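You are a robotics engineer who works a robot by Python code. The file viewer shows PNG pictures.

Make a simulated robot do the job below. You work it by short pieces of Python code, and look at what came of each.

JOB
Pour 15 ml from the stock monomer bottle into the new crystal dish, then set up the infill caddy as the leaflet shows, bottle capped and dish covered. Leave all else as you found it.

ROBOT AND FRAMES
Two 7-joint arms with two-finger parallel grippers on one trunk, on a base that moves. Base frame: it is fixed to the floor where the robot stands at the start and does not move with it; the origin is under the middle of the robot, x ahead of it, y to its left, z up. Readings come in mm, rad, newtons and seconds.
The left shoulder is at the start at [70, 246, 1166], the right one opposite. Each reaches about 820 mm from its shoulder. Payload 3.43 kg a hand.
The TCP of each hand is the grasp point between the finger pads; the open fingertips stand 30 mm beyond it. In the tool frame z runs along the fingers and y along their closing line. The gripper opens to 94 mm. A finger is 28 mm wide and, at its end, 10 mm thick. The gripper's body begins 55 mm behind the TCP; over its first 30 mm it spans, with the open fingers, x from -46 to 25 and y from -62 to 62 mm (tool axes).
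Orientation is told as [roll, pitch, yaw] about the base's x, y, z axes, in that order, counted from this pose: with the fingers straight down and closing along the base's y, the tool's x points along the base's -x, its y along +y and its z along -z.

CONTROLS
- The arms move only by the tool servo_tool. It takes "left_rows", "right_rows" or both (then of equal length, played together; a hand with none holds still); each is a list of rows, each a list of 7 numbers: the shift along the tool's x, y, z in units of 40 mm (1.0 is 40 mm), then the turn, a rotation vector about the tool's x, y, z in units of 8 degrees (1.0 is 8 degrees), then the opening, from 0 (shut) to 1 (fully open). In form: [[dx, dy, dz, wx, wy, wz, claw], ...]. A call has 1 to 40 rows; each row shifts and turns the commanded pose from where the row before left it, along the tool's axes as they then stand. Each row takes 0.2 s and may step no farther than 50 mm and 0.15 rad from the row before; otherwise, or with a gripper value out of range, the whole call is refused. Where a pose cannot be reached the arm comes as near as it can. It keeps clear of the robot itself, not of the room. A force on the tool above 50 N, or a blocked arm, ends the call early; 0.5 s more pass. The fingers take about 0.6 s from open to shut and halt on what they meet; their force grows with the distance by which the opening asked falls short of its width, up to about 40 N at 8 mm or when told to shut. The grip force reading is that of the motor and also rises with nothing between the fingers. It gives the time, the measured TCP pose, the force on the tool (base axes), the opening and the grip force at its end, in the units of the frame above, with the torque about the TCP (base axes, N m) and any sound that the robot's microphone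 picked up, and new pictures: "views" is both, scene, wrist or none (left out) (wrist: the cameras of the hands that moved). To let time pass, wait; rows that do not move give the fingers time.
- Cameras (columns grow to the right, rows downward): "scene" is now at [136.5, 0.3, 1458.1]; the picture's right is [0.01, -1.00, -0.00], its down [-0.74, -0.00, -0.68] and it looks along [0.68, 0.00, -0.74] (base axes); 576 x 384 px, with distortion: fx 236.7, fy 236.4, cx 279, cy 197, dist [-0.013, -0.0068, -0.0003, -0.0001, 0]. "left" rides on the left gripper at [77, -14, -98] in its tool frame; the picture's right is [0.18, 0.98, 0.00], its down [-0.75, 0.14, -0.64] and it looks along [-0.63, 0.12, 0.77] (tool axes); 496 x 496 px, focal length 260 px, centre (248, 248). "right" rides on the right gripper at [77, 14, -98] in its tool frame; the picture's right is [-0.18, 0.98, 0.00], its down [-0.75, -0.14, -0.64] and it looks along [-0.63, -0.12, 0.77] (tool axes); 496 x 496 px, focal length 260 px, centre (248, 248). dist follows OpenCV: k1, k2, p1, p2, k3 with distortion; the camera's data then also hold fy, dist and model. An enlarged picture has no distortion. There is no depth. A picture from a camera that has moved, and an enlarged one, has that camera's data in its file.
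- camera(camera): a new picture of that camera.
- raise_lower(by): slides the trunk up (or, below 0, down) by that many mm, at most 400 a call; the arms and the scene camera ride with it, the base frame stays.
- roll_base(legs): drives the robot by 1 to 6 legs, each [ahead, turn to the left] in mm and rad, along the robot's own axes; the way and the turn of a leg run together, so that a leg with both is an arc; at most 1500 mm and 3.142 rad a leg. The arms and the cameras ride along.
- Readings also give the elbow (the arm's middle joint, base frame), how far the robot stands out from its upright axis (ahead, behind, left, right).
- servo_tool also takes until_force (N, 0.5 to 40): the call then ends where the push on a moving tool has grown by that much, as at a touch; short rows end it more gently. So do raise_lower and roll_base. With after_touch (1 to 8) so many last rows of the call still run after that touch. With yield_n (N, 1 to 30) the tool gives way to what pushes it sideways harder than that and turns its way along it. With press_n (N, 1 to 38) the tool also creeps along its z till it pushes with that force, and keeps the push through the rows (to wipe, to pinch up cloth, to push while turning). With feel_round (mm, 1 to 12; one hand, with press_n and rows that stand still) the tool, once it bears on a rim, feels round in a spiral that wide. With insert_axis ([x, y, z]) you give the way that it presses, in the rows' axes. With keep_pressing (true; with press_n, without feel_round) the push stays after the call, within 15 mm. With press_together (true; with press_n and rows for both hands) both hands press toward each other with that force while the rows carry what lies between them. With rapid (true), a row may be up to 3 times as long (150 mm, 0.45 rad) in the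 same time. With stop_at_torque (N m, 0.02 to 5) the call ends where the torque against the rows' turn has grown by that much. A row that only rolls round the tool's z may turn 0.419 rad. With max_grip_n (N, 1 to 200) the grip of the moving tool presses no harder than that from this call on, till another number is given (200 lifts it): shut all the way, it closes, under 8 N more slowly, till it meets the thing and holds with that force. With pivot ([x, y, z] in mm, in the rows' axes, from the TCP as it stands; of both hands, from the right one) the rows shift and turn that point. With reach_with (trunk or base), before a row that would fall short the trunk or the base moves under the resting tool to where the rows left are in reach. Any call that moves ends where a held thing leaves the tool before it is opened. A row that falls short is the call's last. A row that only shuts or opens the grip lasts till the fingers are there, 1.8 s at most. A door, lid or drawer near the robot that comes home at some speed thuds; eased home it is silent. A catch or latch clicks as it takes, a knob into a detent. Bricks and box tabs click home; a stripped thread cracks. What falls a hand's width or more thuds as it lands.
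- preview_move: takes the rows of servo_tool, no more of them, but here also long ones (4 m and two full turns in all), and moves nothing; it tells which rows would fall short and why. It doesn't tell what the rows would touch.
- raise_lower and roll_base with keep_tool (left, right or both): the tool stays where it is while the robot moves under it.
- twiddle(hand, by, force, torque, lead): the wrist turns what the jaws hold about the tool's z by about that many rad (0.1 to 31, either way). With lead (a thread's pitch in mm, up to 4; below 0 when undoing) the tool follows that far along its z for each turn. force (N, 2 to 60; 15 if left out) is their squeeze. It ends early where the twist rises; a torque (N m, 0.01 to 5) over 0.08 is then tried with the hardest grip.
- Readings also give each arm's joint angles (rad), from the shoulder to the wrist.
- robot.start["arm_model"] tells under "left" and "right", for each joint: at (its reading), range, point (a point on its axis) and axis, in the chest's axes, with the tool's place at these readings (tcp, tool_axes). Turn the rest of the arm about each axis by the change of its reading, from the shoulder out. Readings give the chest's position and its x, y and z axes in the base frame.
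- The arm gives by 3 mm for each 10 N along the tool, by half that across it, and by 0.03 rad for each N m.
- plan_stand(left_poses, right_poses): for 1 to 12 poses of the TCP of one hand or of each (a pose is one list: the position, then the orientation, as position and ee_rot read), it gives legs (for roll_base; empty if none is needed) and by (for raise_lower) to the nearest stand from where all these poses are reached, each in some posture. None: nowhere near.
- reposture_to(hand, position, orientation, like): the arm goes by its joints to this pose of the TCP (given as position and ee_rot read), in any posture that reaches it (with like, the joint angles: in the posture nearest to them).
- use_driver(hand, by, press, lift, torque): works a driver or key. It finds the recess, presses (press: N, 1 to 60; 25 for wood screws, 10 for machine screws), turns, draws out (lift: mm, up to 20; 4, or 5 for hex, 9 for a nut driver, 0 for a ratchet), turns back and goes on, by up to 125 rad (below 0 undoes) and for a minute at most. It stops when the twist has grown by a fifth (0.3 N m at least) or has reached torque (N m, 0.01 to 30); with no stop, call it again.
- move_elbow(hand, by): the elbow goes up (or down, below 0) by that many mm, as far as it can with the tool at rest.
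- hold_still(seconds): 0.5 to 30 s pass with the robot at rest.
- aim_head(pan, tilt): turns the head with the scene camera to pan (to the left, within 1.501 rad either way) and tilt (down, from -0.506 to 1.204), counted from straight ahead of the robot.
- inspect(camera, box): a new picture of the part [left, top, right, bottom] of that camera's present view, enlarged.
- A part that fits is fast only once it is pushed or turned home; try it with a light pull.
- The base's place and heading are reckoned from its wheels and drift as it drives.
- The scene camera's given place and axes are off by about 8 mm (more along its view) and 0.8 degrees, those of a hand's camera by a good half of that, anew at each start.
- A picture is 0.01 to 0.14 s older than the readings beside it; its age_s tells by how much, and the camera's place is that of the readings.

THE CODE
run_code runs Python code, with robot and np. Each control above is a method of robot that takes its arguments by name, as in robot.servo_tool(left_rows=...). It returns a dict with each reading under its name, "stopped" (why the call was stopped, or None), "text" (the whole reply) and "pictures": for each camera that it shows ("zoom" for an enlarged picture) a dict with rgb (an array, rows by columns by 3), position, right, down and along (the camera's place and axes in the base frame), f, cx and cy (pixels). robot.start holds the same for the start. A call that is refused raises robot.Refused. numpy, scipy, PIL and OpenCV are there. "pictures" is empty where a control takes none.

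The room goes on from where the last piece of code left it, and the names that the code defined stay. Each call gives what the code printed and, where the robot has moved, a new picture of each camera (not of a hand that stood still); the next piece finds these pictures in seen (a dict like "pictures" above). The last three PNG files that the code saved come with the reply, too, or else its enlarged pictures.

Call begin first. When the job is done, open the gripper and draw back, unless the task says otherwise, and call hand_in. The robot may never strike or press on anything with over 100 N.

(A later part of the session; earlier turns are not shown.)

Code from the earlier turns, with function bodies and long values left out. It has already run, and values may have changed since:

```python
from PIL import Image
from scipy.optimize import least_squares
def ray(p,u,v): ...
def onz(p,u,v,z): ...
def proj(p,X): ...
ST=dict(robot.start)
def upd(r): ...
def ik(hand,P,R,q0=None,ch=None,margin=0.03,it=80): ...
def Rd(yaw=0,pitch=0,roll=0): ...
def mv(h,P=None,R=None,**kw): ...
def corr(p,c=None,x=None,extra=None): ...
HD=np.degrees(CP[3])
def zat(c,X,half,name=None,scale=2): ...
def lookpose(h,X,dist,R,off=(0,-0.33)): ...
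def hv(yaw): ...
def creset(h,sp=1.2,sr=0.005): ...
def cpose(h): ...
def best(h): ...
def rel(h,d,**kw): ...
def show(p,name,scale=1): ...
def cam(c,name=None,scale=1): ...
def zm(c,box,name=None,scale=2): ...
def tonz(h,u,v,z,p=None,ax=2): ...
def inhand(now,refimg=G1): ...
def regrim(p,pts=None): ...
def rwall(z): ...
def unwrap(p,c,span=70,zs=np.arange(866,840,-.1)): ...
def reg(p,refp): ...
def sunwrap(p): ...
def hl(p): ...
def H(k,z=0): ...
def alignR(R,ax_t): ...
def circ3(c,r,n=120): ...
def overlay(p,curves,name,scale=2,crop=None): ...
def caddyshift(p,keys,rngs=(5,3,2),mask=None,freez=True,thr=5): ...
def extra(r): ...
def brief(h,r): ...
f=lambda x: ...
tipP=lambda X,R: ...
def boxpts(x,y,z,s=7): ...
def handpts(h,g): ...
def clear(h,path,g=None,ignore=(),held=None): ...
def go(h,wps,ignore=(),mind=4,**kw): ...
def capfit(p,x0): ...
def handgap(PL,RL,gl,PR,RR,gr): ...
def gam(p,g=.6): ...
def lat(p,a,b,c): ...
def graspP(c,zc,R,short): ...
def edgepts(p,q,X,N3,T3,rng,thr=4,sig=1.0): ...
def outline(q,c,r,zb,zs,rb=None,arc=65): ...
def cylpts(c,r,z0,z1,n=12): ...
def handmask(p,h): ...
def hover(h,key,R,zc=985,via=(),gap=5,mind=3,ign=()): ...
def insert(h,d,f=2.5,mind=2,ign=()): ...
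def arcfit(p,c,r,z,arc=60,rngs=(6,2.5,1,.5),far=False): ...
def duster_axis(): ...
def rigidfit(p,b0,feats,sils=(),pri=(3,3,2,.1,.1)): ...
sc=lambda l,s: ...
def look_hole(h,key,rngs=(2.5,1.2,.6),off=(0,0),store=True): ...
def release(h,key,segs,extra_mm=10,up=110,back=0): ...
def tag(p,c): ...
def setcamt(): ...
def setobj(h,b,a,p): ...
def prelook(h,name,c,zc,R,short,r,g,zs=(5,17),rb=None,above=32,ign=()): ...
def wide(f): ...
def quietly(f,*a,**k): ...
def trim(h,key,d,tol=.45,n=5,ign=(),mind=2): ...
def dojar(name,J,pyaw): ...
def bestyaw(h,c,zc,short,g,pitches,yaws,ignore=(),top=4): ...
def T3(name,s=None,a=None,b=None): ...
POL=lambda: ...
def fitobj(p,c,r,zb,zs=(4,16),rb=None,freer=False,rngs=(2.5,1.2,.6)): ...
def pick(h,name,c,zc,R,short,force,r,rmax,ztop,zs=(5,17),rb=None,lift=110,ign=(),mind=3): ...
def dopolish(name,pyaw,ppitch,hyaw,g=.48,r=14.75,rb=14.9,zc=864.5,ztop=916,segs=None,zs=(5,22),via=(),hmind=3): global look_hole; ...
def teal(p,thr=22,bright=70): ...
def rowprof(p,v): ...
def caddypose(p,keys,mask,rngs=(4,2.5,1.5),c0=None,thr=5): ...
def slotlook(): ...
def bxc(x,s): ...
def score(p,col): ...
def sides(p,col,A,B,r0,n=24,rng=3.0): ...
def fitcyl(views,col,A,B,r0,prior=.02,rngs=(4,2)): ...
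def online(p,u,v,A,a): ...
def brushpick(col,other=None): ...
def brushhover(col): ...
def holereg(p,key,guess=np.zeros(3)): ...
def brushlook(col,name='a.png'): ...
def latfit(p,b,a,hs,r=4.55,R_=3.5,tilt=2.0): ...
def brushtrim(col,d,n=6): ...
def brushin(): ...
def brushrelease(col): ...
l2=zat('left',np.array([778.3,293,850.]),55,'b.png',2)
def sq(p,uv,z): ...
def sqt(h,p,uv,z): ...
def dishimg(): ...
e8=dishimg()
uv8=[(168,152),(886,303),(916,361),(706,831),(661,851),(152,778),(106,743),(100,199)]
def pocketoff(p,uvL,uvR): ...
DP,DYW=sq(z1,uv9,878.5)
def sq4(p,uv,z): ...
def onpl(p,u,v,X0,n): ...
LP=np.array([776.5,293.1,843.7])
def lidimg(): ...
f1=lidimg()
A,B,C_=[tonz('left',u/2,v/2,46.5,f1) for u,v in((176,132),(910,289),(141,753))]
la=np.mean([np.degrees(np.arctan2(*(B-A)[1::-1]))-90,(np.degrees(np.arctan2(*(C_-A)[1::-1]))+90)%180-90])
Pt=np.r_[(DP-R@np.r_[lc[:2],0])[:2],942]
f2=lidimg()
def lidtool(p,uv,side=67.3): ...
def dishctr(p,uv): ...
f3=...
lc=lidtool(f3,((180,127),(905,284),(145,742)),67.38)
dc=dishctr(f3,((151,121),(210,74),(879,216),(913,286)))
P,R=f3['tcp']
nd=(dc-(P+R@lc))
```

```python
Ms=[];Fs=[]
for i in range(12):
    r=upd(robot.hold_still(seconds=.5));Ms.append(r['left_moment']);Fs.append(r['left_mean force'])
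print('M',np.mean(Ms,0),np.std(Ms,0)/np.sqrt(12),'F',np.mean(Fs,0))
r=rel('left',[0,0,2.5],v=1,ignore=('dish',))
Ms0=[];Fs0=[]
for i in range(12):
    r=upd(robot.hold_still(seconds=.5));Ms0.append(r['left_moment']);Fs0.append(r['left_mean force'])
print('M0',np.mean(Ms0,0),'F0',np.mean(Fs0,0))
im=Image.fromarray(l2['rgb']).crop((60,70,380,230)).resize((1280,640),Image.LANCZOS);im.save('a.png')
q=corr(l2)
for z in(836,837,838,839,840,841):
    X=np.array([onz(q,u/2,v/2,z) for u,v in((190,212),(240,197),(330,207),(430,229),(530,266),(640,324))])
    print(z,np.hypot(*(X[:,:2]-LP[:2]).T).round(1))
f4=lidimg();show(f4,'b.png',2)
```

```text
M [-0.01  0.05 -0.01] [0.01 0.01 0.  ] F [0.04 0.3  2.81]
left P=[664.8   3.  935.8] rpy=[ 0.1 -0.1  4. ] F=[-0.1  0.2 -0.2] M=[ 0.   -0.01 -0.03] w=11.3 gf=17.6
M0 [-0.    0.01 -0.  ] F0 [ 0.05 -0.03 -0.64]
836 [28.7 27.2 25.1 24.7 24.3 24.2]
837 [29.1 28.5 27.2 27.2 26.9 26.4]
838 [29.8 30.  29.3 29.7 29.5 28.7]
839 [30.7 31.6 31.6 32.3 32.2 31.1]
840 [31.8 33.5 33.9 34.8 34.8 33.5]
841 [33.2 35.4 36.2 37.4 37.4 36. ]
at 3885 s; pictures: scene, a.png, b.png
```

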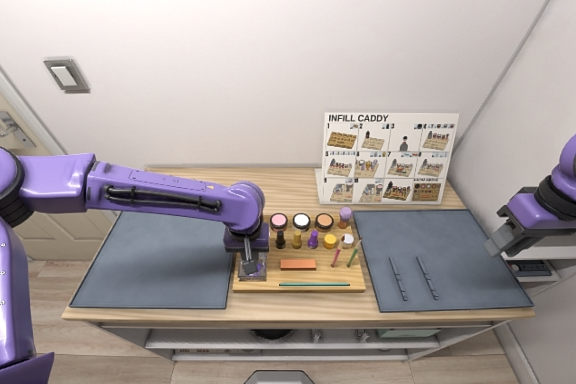

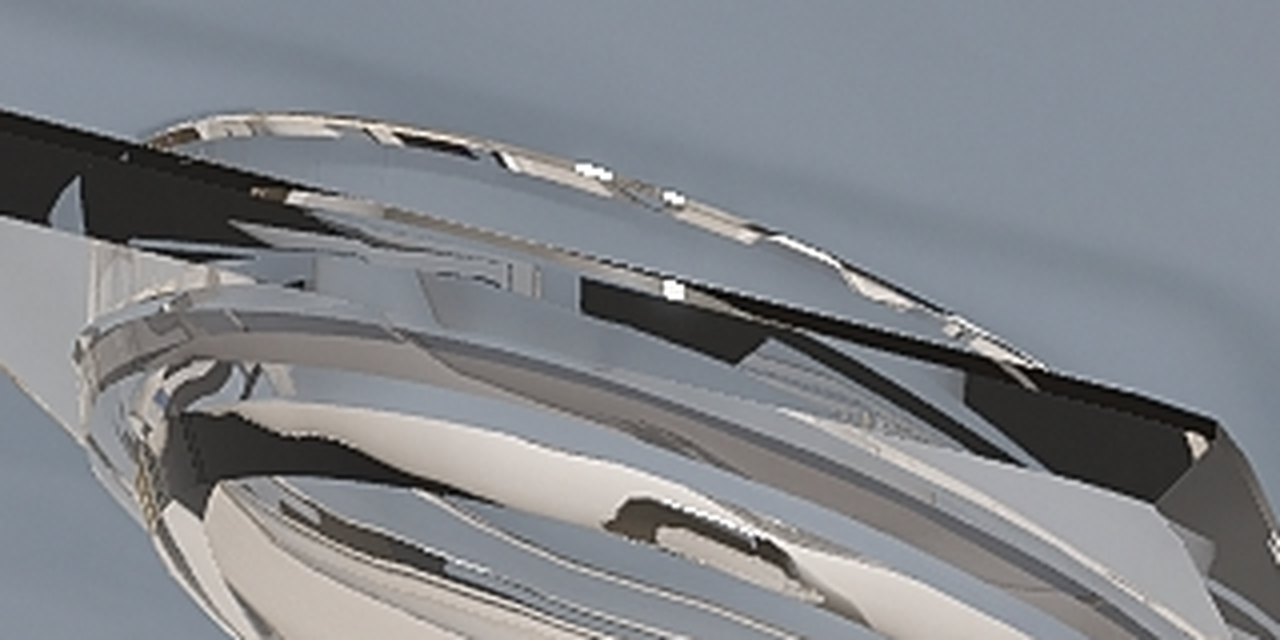

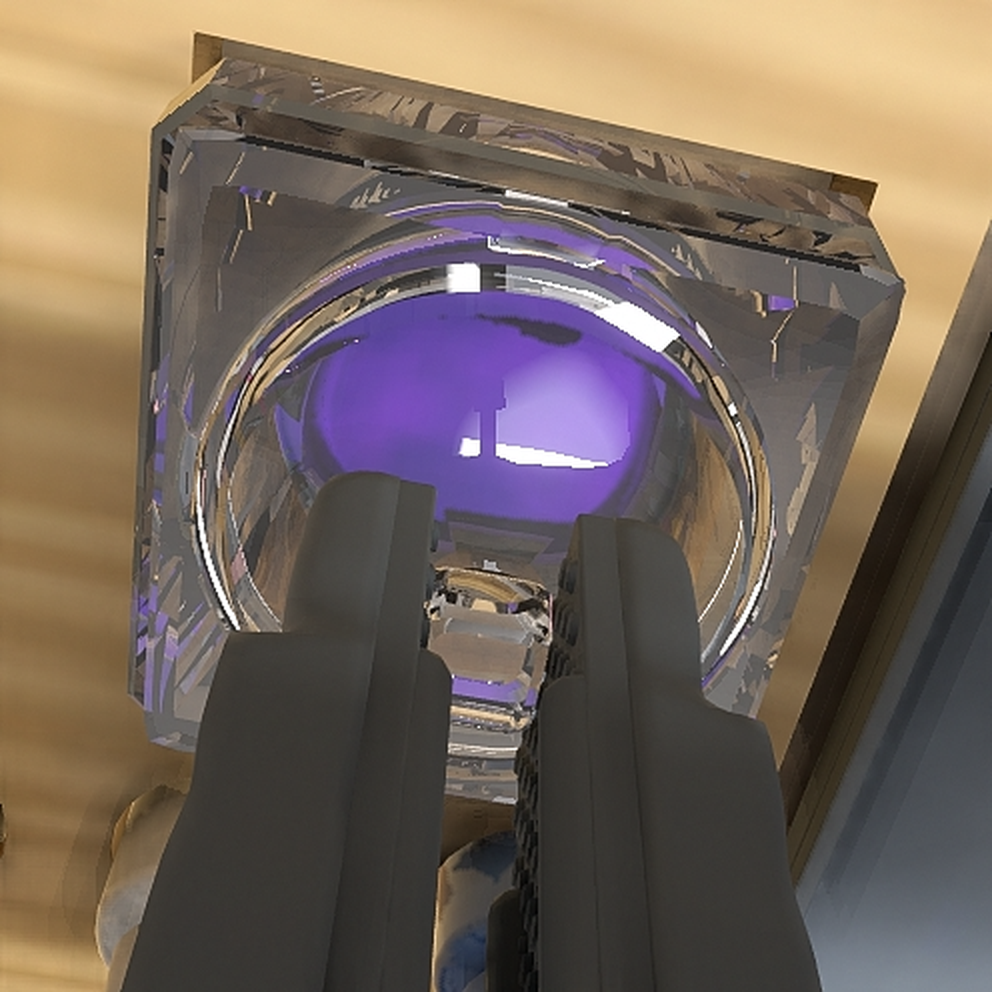

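```python
g1=zm('left',[165,95,248,178]);g2=zm('left',[245,110,328,193]);g3=zm('left',[160,170,243,253])
show(g1,'a.png',2);show(g2,'b.png',2);show(g3,'c.png',2)
```

```text
at 3885 s; pictures: a.png, b.png, c.png
```

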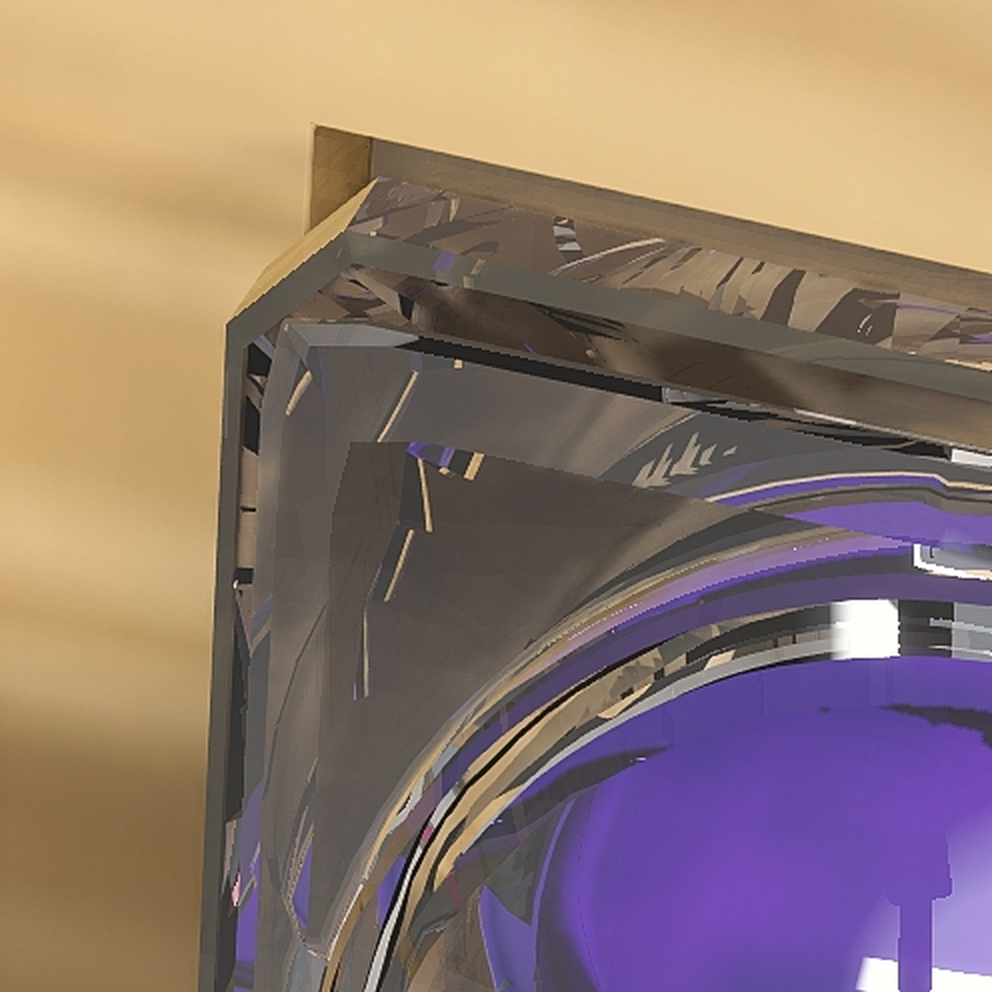

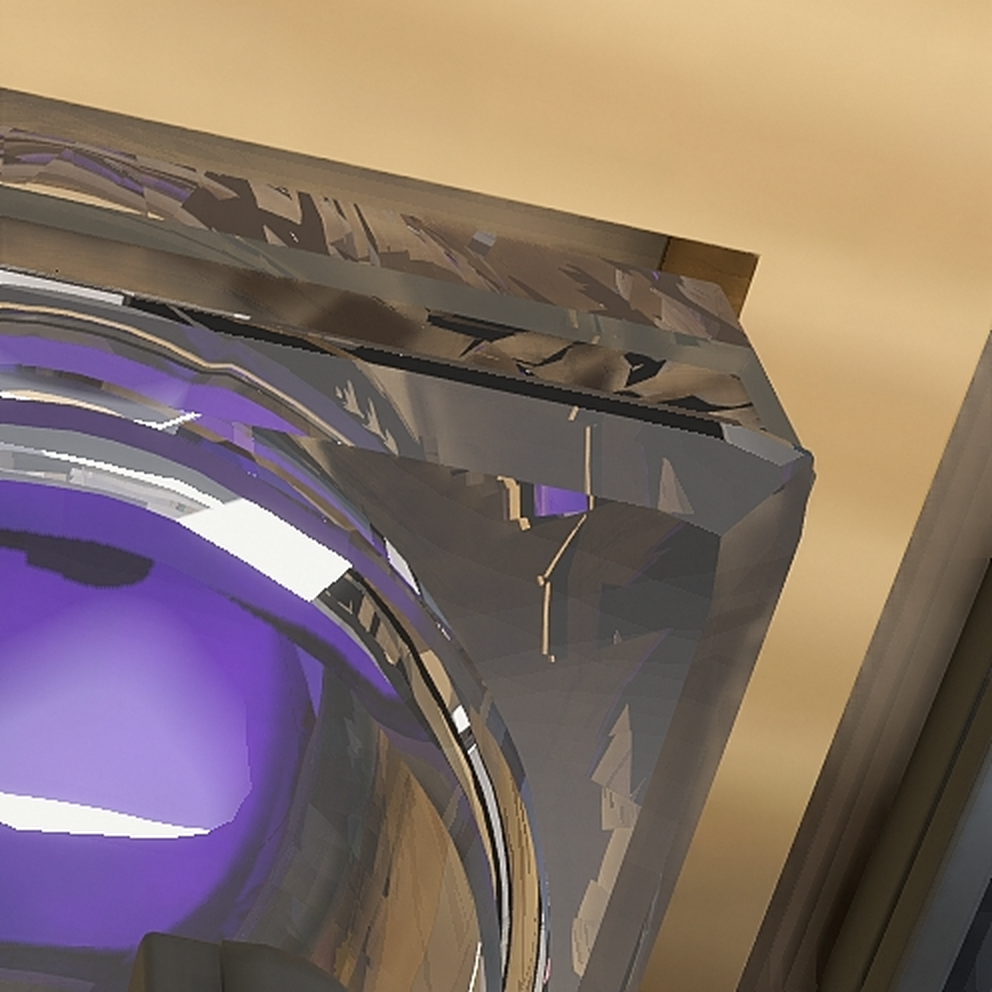

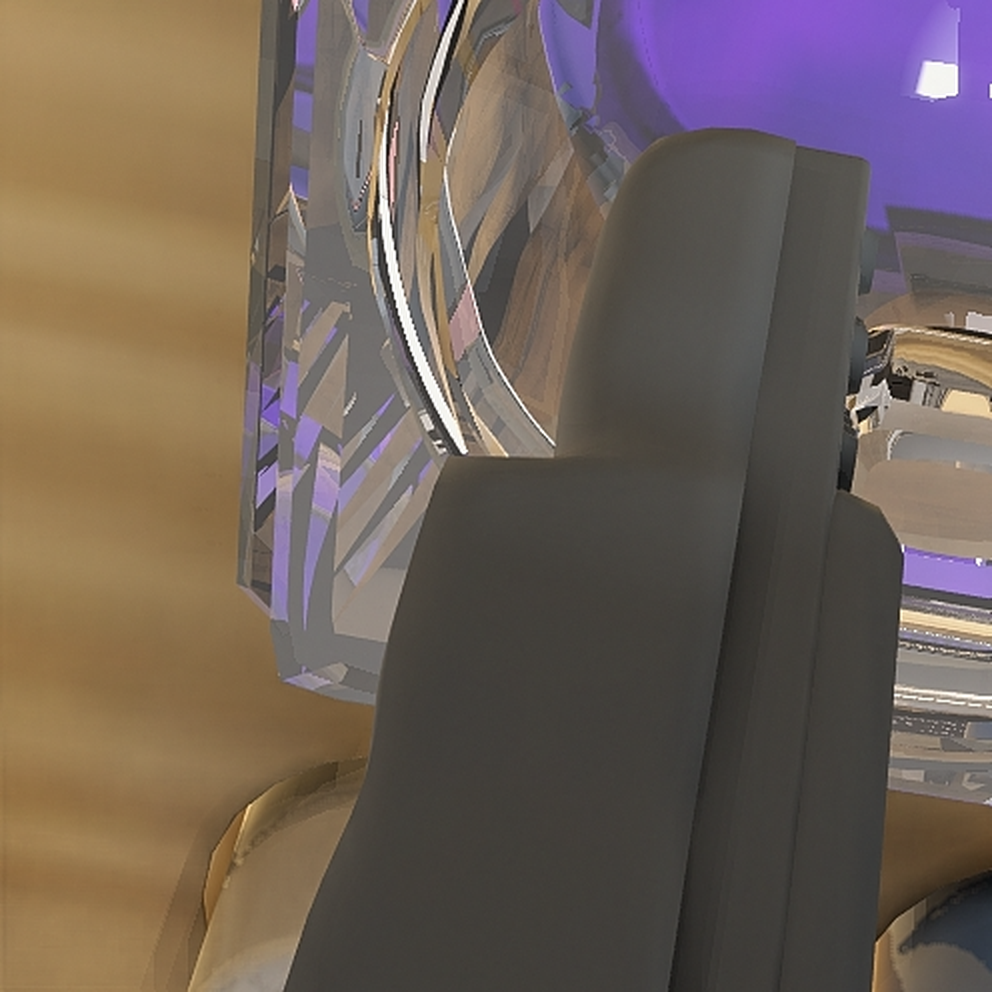

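```python
def fitsq(obs,model,z0):
    def f(x):
        c_,s_=np.cos(x[3]),np.sin(x[3]);o=[]
        for (p,u,v),(a,b) in zip(obs,model):
            X=tonz('left',u/2,v/2,x[2],p);o+=[X[0]-(x[0]+c_*a-s_*b),X[1]-(x[1]+s_*a+c_*b)]
        return o
    s=least_squares(f,[0,0,z0,0]);print(s.x[:3].round(2),np.degrees(s.x[3]).round(2),np.round(s.fun,2));return s.x
hw,hs=36.8,31.8
print('check on gripped dish');fitsq([(e8,*uv) for uv in uv8],[(hw,-hs),(hw,hs),(hs,hw),(-hs,hw),(-hw,hs),(-hw,-hs),(-hs,-hw),(hs,-hw)],13)
print([tonz('left',u/2,v/2,13.1,e8).round(2) for u,v in uv8])
xd=fitsq([(g1,226,325),(g1,345,230),(g2,750,345),(g3,237,583)],[(hs,-hw),(hw,-hs),(hw,hs),(-hs,-hw)],57)
for hl in(33.5,33.7):xl=fitsq([(g1,285,320),(g2,810,455),(g3,279,680)],[(hl,-hl),(hl,hl),(-hl,-hl)],48.7)
print(best('left')[0],g1['tcp'][0])
```

```text
check on gripped dish
[ 0.34  0.14 13.15] 0.09 [ 0.29  0.27 -0.15 -0.07  0.16 -0.21 -0.34 -0.4   0.    0.14  0.04  0.48 -0.24  0.08  0.24 -0.29]
[array([ 37.5 , -31.33,  13.1 ]), array([36.96, 31.9 , 13.1 ]), array([32.27, 36.76, 13.1 ]), array([-31.8 ,  36.47,  13.1 ]), array([-36.45,  32.  ,  13.1 ]), array([-36.32, -31.23,  13.1 ]), array([-31.59, -36.62,  13.1 ]), array([ 32.46, -36.89,  13.1 ])]
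[-0.63 -0.68 56.36] 0.15 [-0.02  0.06  0.    0.07  0.07 -0.06 -0.05 -0.07]
[ 0.67 -0.11 48.48] 0.06 [ 0.07  0.13  0.03 -0.1  -0.1  -0.03]
[ 0.22 -0.05 49.34] 0.06 [ 0.07  0.13  0.03 -0.1  -0.1  -0.03]
[664.81   3.04 935.81] [665.11   3.07 935.76]
at 3885 s; pictures: none, as the robot has not moved
```

```python
def meanFM(n=6):
    Ms=[];Fs=[]
    for i in range(n):
        r=upd(robot.hold_still(seconds=.5));Ms.append(r['left_moment']);Fs.append(r['left_mean force'])
    print('F',np.mean(Fs,0).round(2),'M',np.round(np.mean(Ms,0),3).tolist(),'z',best('left')[0].round(1));return np.mean(Fs,0),np.mean(Ms,0)
r=rel('left',hv(4)*1.2+hv(94)*-.6,v=.6,ignore=('dish',),fix=1)
r=rel('left',[0,0,-5],v=.4,until_force=1.5,smooth=False,ignore=('dish',))
meanFM()
g1=zm('left',[165,95,248,178]);g2=zm('left',[245,110,328,193]);g3=zm('left',[160,170,243,253])
show(g1,'a.png',2);show(g2,'b.png',2);show(g3,'c.png',2)
```

```text
left P=[666.5   2.4 935.6] rpy=[0.2 0.  4. ] F=[ 1.   0.6 -0.7] M=[-0.01  0.01  0.01] w=11.3 gf=17.8
left P=[665.4   3.2 934.1] rpy=[0.2 0.  4. ] F=[ 0.3 -0.5 -0.3] M=[ 0.02  0.01 -0.01] w=11.3 gf=17.8 STOP stopped in row 8 (left hand): the force on the tool changed by as much as was asked
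F [0.06 0.18 0.27] M [0.03, 0.002, 0.005] z [665.3   3.3 934.1]
at 3892 s; pictures: scene, a.png, b.png, c.png
```

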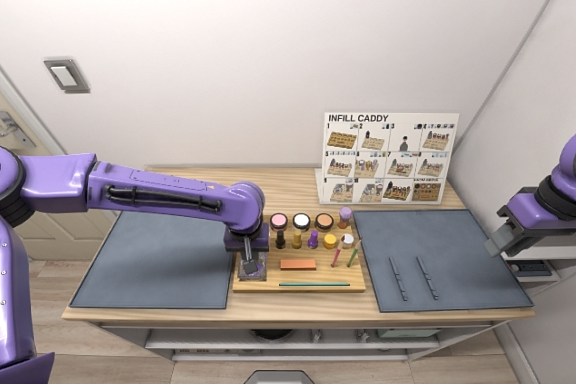

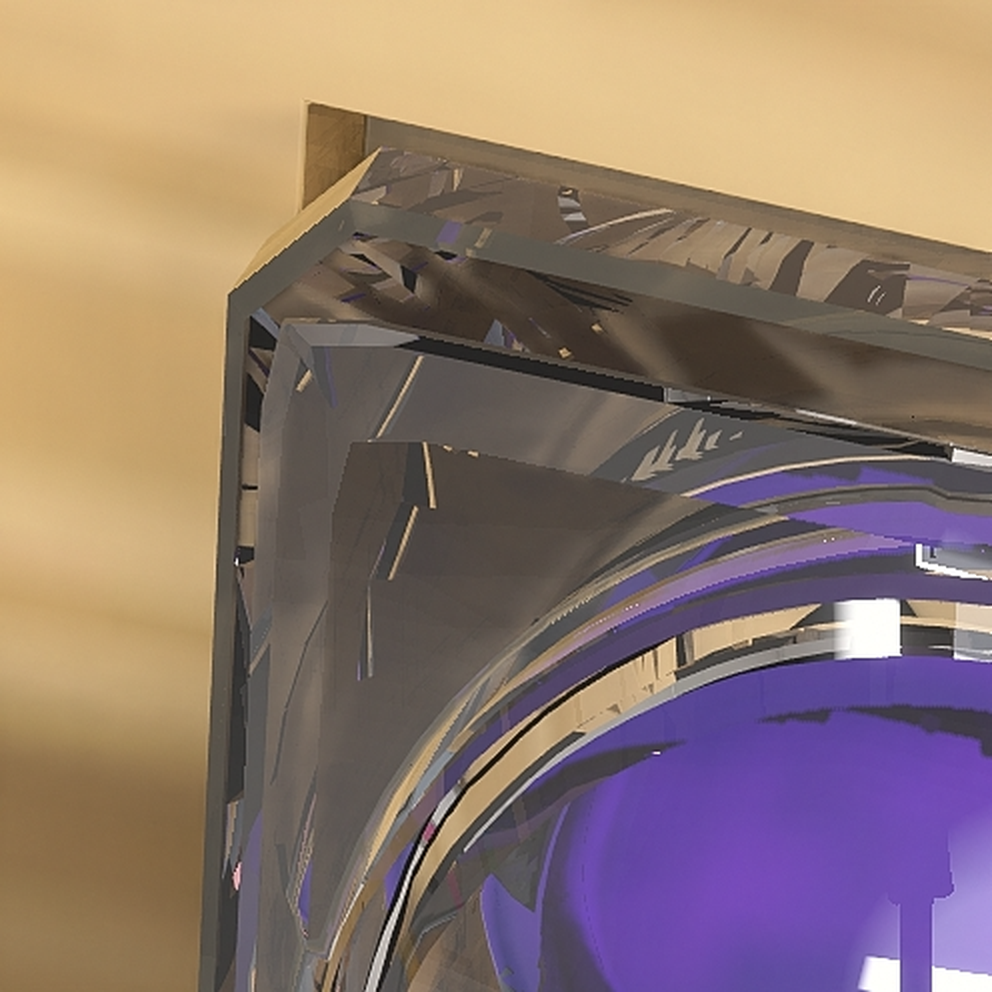

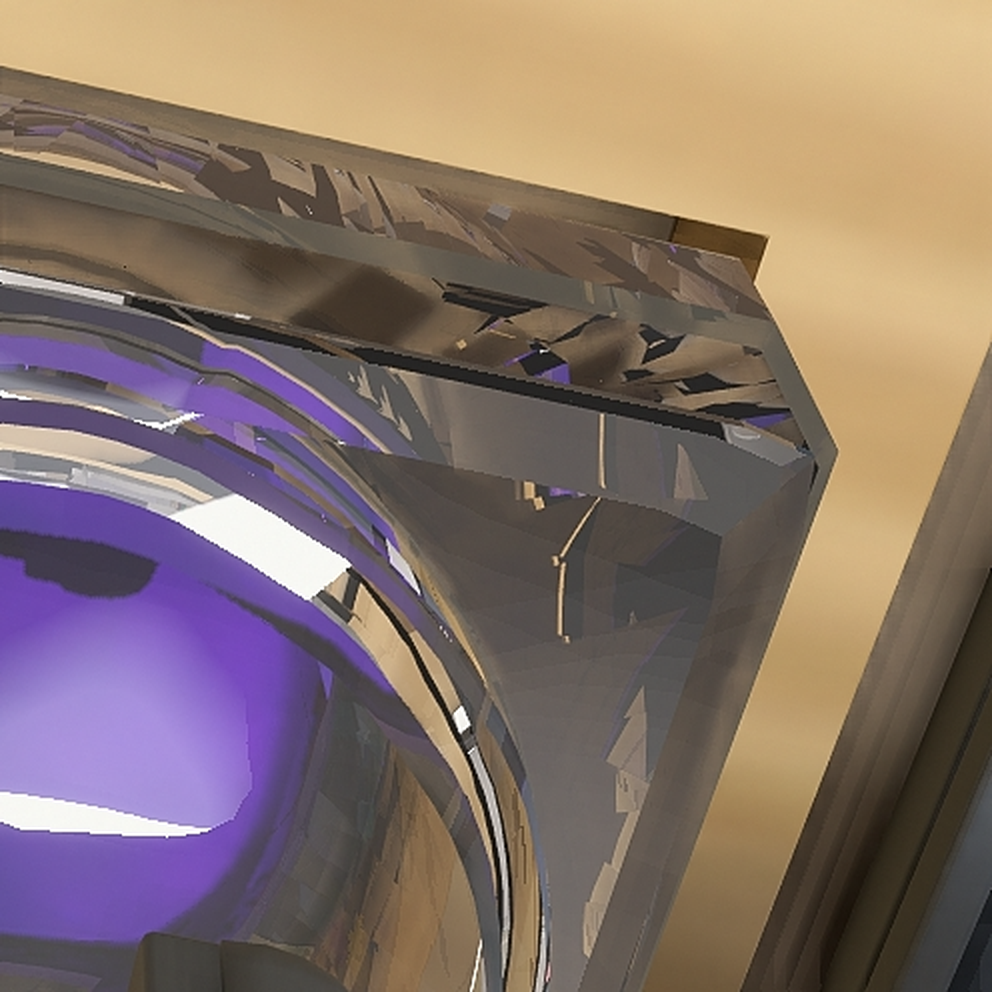

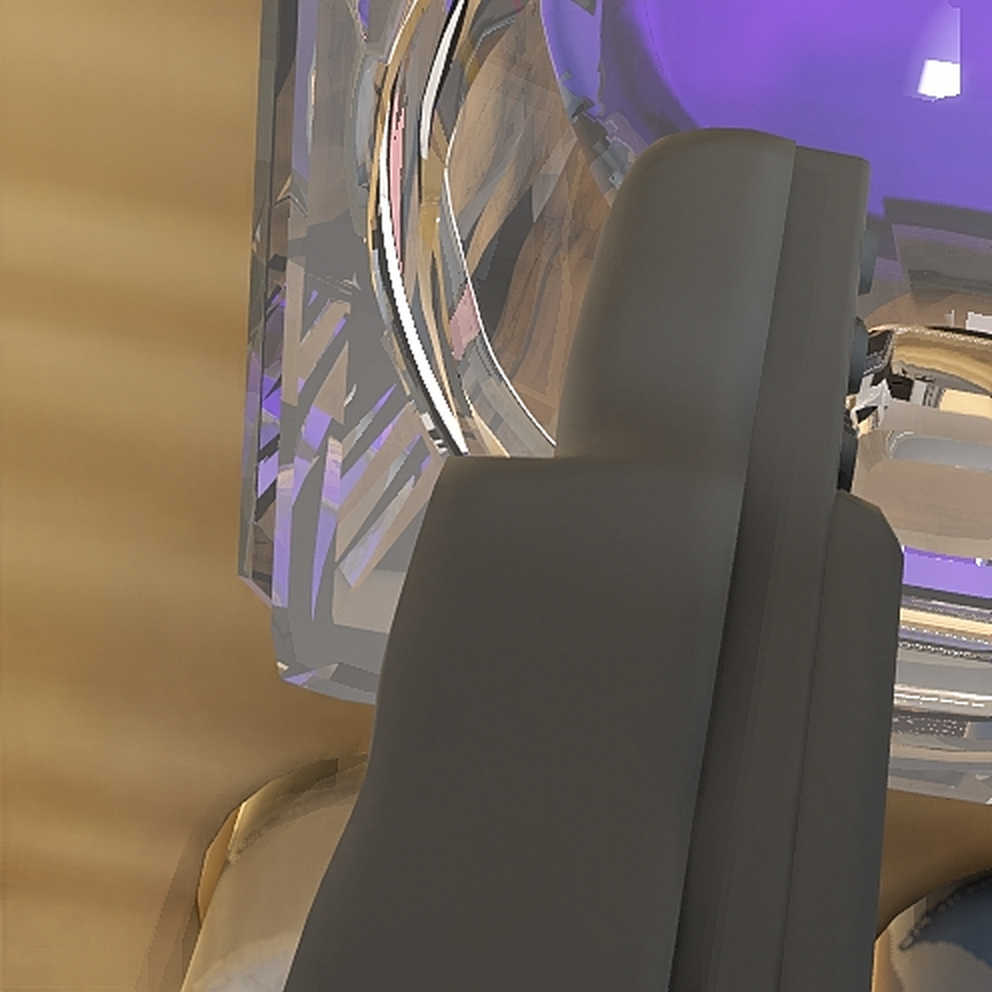

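```python
xd=fitsq([(g1,229,295),(g1,351,200),(g2,772,318),(g2,838,446),(g3,238,576)],[(hs,-hw),(hw,-hs),(hw,hs),(hs,hw),(-hs,-hw)],57)
for hl in(33.5,33.7):xl=fitsq([(g1,285,320),(g2,810,455),(g3,279,680)],[(hl,-hl),(hl,hl),(-hl,-hl)],48.7)
xp=fitsq([(g1,307,101),(g2,769,236)],[(36.45,-36.45),(36.45,36.45)],76)
print(best('left')[0],g1['tcp'][0],cpose('left')[0])
```

```text
[ 1.07 -0.35 54.94] 0.05 [ 0.05  0.12 -0.02  0.2   0.03 -0.12  0.11 -0.05 -0.17 -0.15]
[ 0.67 -0.11 48.48] 0.06 [ 0.07  0.13  0.03 -0.1  -0.1  -0.03]
[ 0.22 -0.05 49.34] 0.06 [ 0.07  0.13  0.03 -0.1  -0.1  -0.03]
[ 0.08 -0.99 75.73] 0.13 [ 0.  0.  0. -0.]
[665.26   3.27 934.07] [665.74   3.15 934.1 ] [665.4   3.2 934.1]
at 3892 s; pictures: none, as the robot has not moved
```

```python
fitsq([(f3,*uv) for uv in((151,121),(210,74),(879,216),(913,286),(127,692))],[(hs,-hw),(hw,-hs),(hw,hs),(hs,hw),(-hs,-hw)],55)
p=cam('scene');q=corr(p)
o,d=ray(q,389,192)
for x in(930,950,970):print(o+d*(x-o[0])/d[0])
LF=o+d*(955-o[0])/d[0]
for pt in(35,45,55):
    R=Rd(HD,pt);P=lookpose('right',LF,250,R,(0,-0.42));print(pt,P,ik('right',P,R)[1:3],list(clear('right',[(P,R)]).items())[:3])
```

```text
[ 0.42 -0.55 55.23] 0.12 [ 0.02  0.1   0.03  0.14  0.33 -0.34 -0.26  0.17 -0.12 -0.07]
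[ 930.   -404.11  907.14]
[ 950.   -415.77  886.86]
[ 970.   -427.44  866.58]
35 [ 878.67 -423.18 1001.26] (np.float64(0.0008981234394366478), np.float64(1.914939065802107e-06)) [('leaflet', (30.3, 'finger')), ('leaflet2', (102.3, 'finger')), ('greenbrush', (117.4, 'camera'))]
45 [ 859.12 -424.46  986.17] (np.float64(0.0009604037378720242), np.float64(5.0124665895794126e-06)) [('leaflet', (47.4, 'finger')), ('mats', (115.1, 'finger')), ('greenbrush', (115.3, 'camera'))]
55 [ 842.49 -425.54  967.91] (np.float64(0.028552323191411502), np.float64(8.476968143021587e-05)) [('leaflet', (62.6, 'finger')), ('brushes', (71.8, 'camera')), ('mats', (87.8, 'camera'))]
at 3892 s; pictures: none, as the robot has not moved
```

```python
R=Rd(HD,55);P=np.array([825,-420,985.])
go('right',[(np.array([740,-450,1060.]),Rd(HD,30)),(P,R)],v=16)
p=cam('right');Image.fromarray(p['rgb'][::-1,::-1]).resize((992,992),Image.LANCZOS).save('a.png')
print(proj(corr(p),LF))
```

```text
right P=[ 825.2 -419.1  983.7] rpy=[ -0.5 -55.2   4.1] F=[-0.6  0.7 -0.1] M=[ 0.    0.02 -0.01] w=22.7 gf=0.0
[[240.05 128.19]]
at 3897 s; pictures: scene, right, a.png
```

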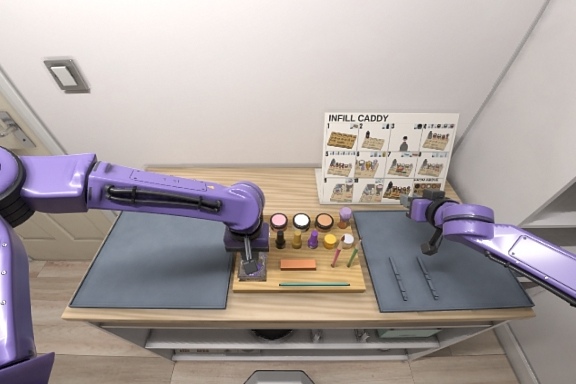

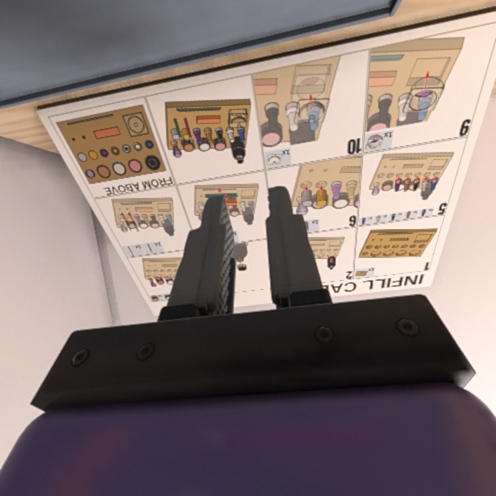

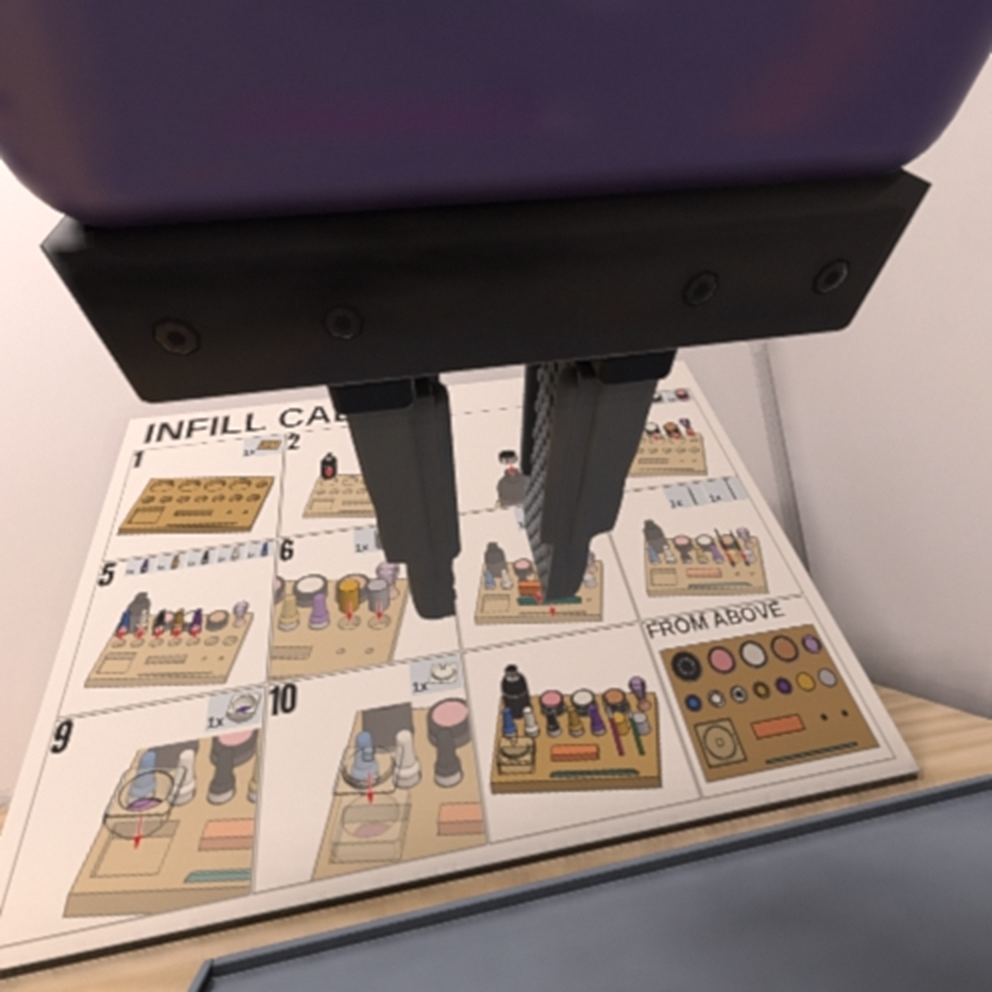

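```python
a=zm('right',[197,80,280,163]);b=zm('right',[268,55,351,138])
Image.fromarray(a['rgb'][::-1,::-1]).crop((100,190,340,430)).resize((992,992),Image.BICUBIC).save('a.png')
Image.fromarray(b['rgb'][::-1,::-1]).resize((992,992),Image.BICUBIC).save('b.png')
```

```text
at 3897 s; pictures: a.png, b.png
```

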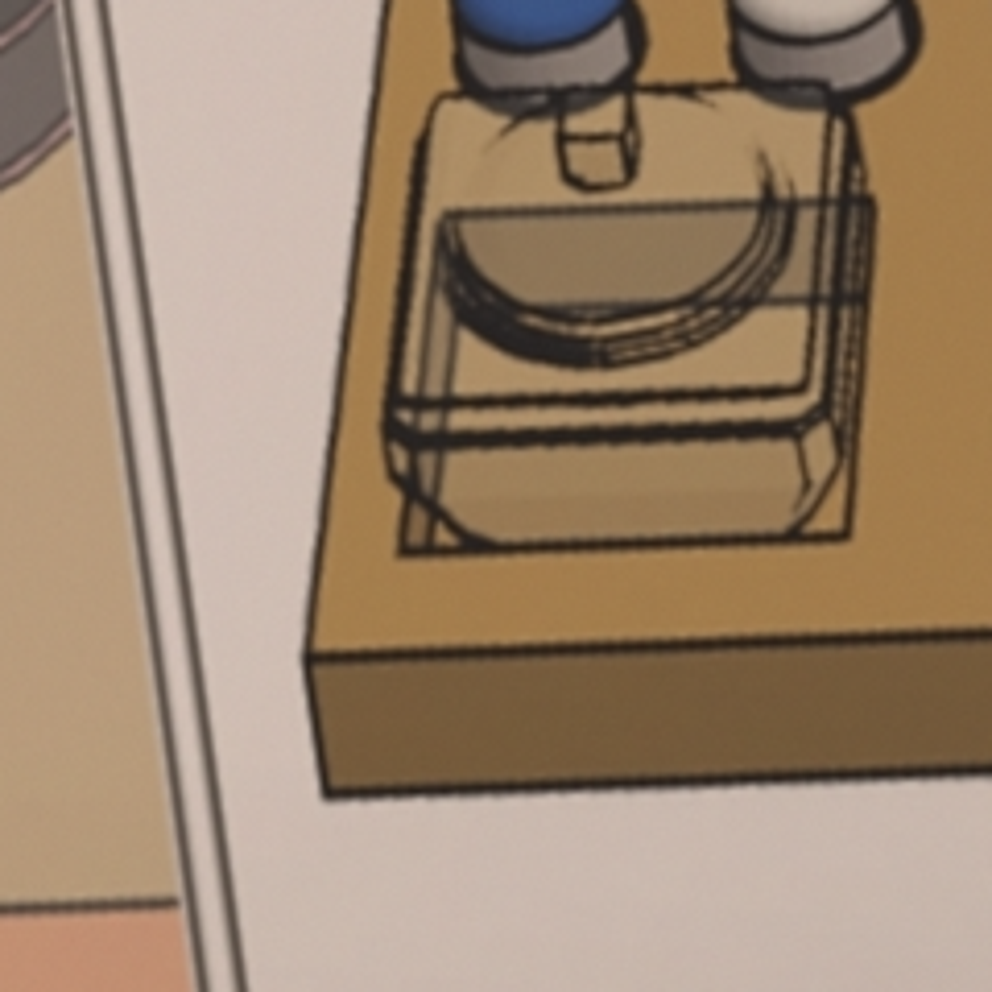

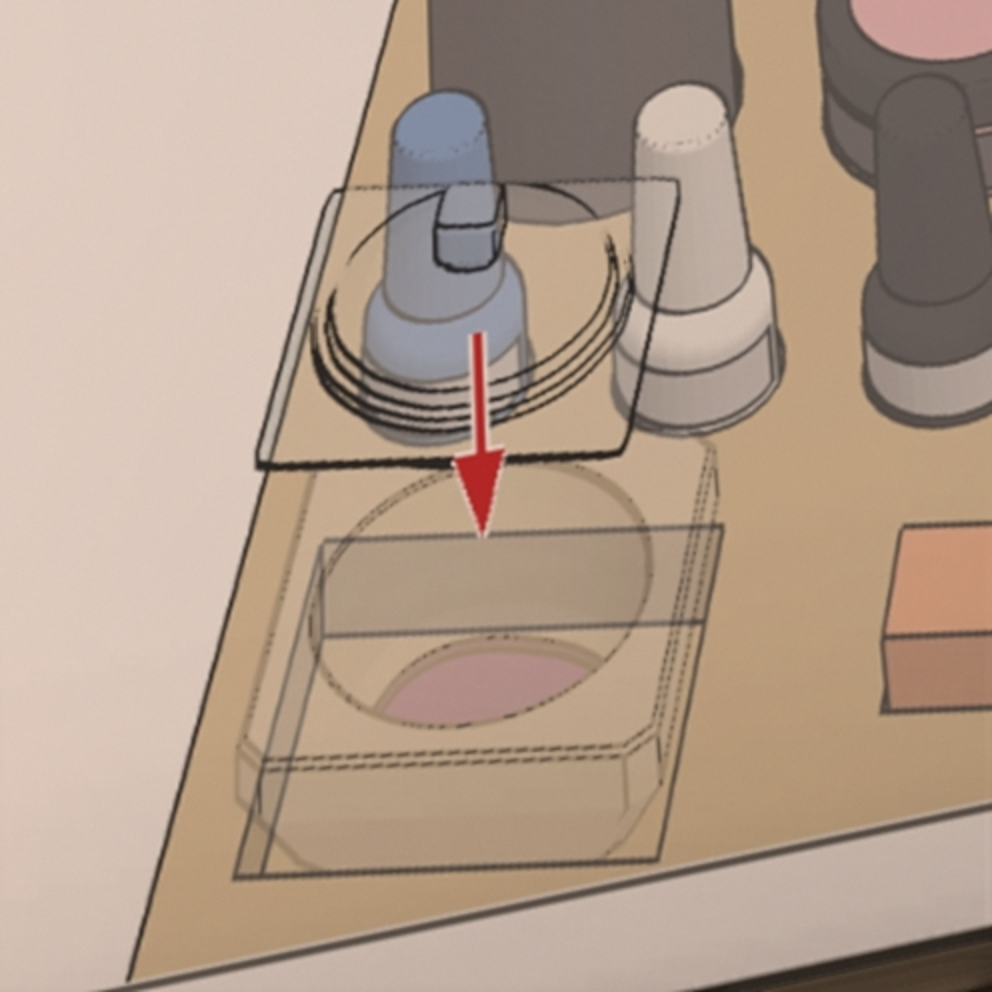

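```python
h=36.45
# x away from robot, y left, z from caddy top; origin pocket centre
K=[((-h,h,0),(400,553)),((-h,-h,0),(849,539)),((h,h,0),(444,215)),((h,-h,0),(875,200)),((h,h,-18.4),(460,310)),((h,-h,-18.4),(868,298))]
Dn=[((-36.8,31.8),(412,443)),((-36.8,-31.8),(797,432)),((-31.8,36.8),(385,419)),((-31.8,-36.8),(831,406)),((31.8,-36.8),(850,120))]
Ld=[((-33.6,33.6),(392,404)),((-33.6,-33.6),(806,388)),((33.6,33.6),(438,99)),((33.6,-33.6),(833,85))]
def pj(m,X):
    X=np.r_[X,1];w=1+m[8:11]@X[:3]/1000;return np.array([m[0:4]@X,m[4:8]@X])/w
def f(x,zd):
    m=x[:11];o=[pj(m,X)-uv for X,uv in K]+[pj(m,(*X,zd))-uv for X,uv in Dn]+[pj(m,(*X,x[11]))-uv for X,uv in Ld]
    return np.concatenate(o)
for zd in(21,22):
    s=least_squares(f,[0,-6,0,640,-4.6,0,-5,380,0,0,0,25],args=(zd,),loss='soft_l1');print(zd,'lid above bevel',(s.x[11]-zd).round(2),np.round(s.fun,1))
im=Image.fromarray(a['rgb'][::-1,::-1]).crop((180,200,320,340)).resize((992,992),Image.LANCZOS);im.save('a.png')
```

```text
21 lid above bevel 4.97 [ 0.7  0.1 -2.8  0.3  0.4  1.9 -4.2  3.2 -0.5 -0.3 19.  -1.9 -1.1 -0.2  1.5 -1.3 -1.4  1.2 -0.1  0.1  2.9 -2.1  5.7 -2.1  0.2  1.   0.  -0.5 -2.6  0.7]
22 lid above bevel 5.19 [ 1.1  0.2 -4.8  0.5  0.7  4.8 -5.1  6.  -0.7 -0.6 15.7 -2.3 -1.3 -0.3  1.3 -1.5 -1.6  1.2 -0.3  0.1  3.7 -1.6  5.4 -2.3  0.4  0.8 -0.1 -0.3 -1.4  0.7]
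at 3897 s; pictures: a.png
```

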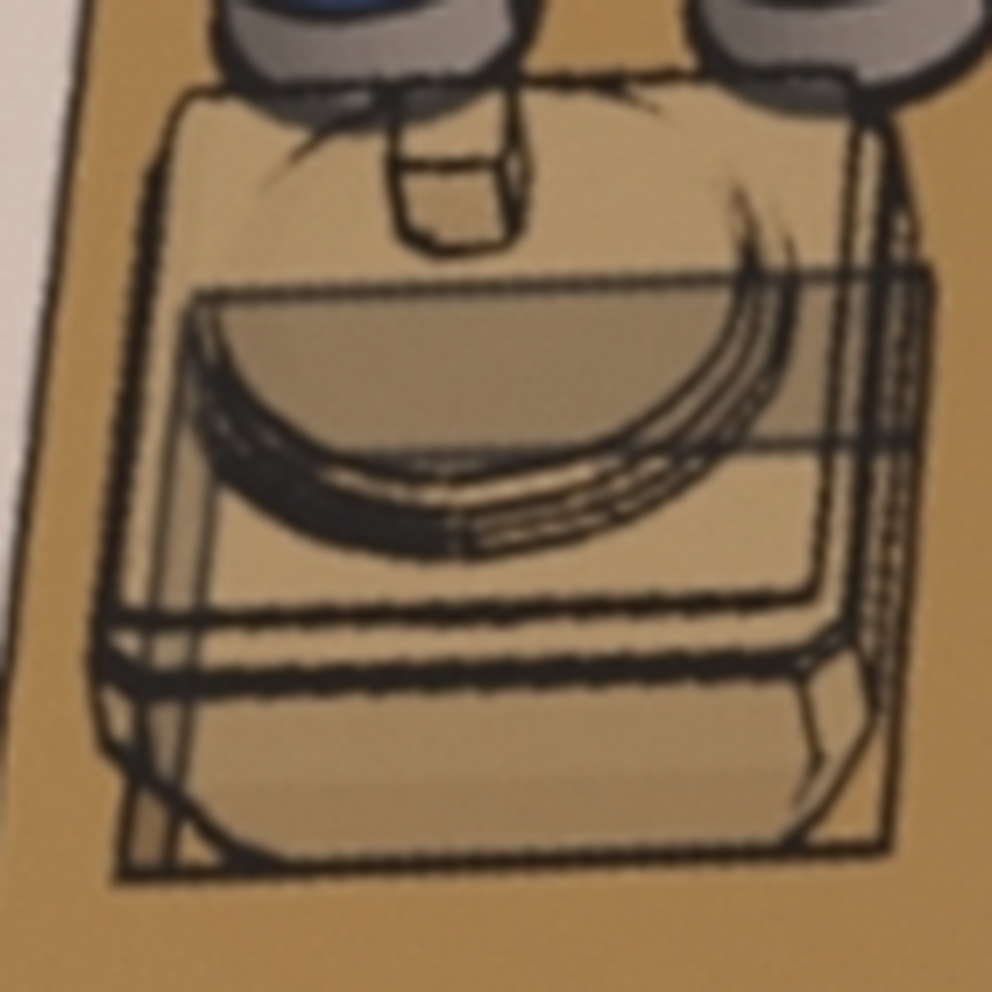

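```python
go('right',[(np.array([740,-450,1060.]),Rd(HD,30)),(np.array([630,-480,1100.]),Rd(HD,0))],v=18,quiet=True)
pts=[(0,0),(.3,-.1),(.6,-.25)]+[(.6+.8*np.sin(t)*min(1,t/1.5),-.25+.8*np.cos(t)*min(1,t/1.5)) for t in np.linspace(.4,2*np.pi+1.5,20)]+[(.9,-.25),(.6,-.25),(.6,-.25),(.6,-.25)]
rows=[[ (b[0]-a_[0])/40,(b[1]-a_[1])/40,0,0,0,0,0] for a_,b in zip(pts[:-1],pts[1:])]
r=upd(robot.servo_tool(left_rows=rows,press_n=3));creset('left');print(brief('left',r));print(r['stopped'])
meanFM(4)
g1=zm('left',[165,95,248,178]);g2=zm('left',[245,110,328,193]);g3=zm('left',[160,170,243,253])
show(g1,'a.png',2);show(g2,'b.png',2);show(g3,'c.png',2)
```

```text
left P=[665.6   1.9 933.7] rpy=[ 0.2 -0.2  4. ] F=[0.55 0.37 1.82] M=[-0.02 -0.03  0.02] w=11.3 gf=17.2
None
F [0.14 0.22 3.18] M [0.012, -0.012, -0.008] z [665.6   1.9 933.7]
at 3908 s; pictures: scene, right, a.png, b.png, c.png
```

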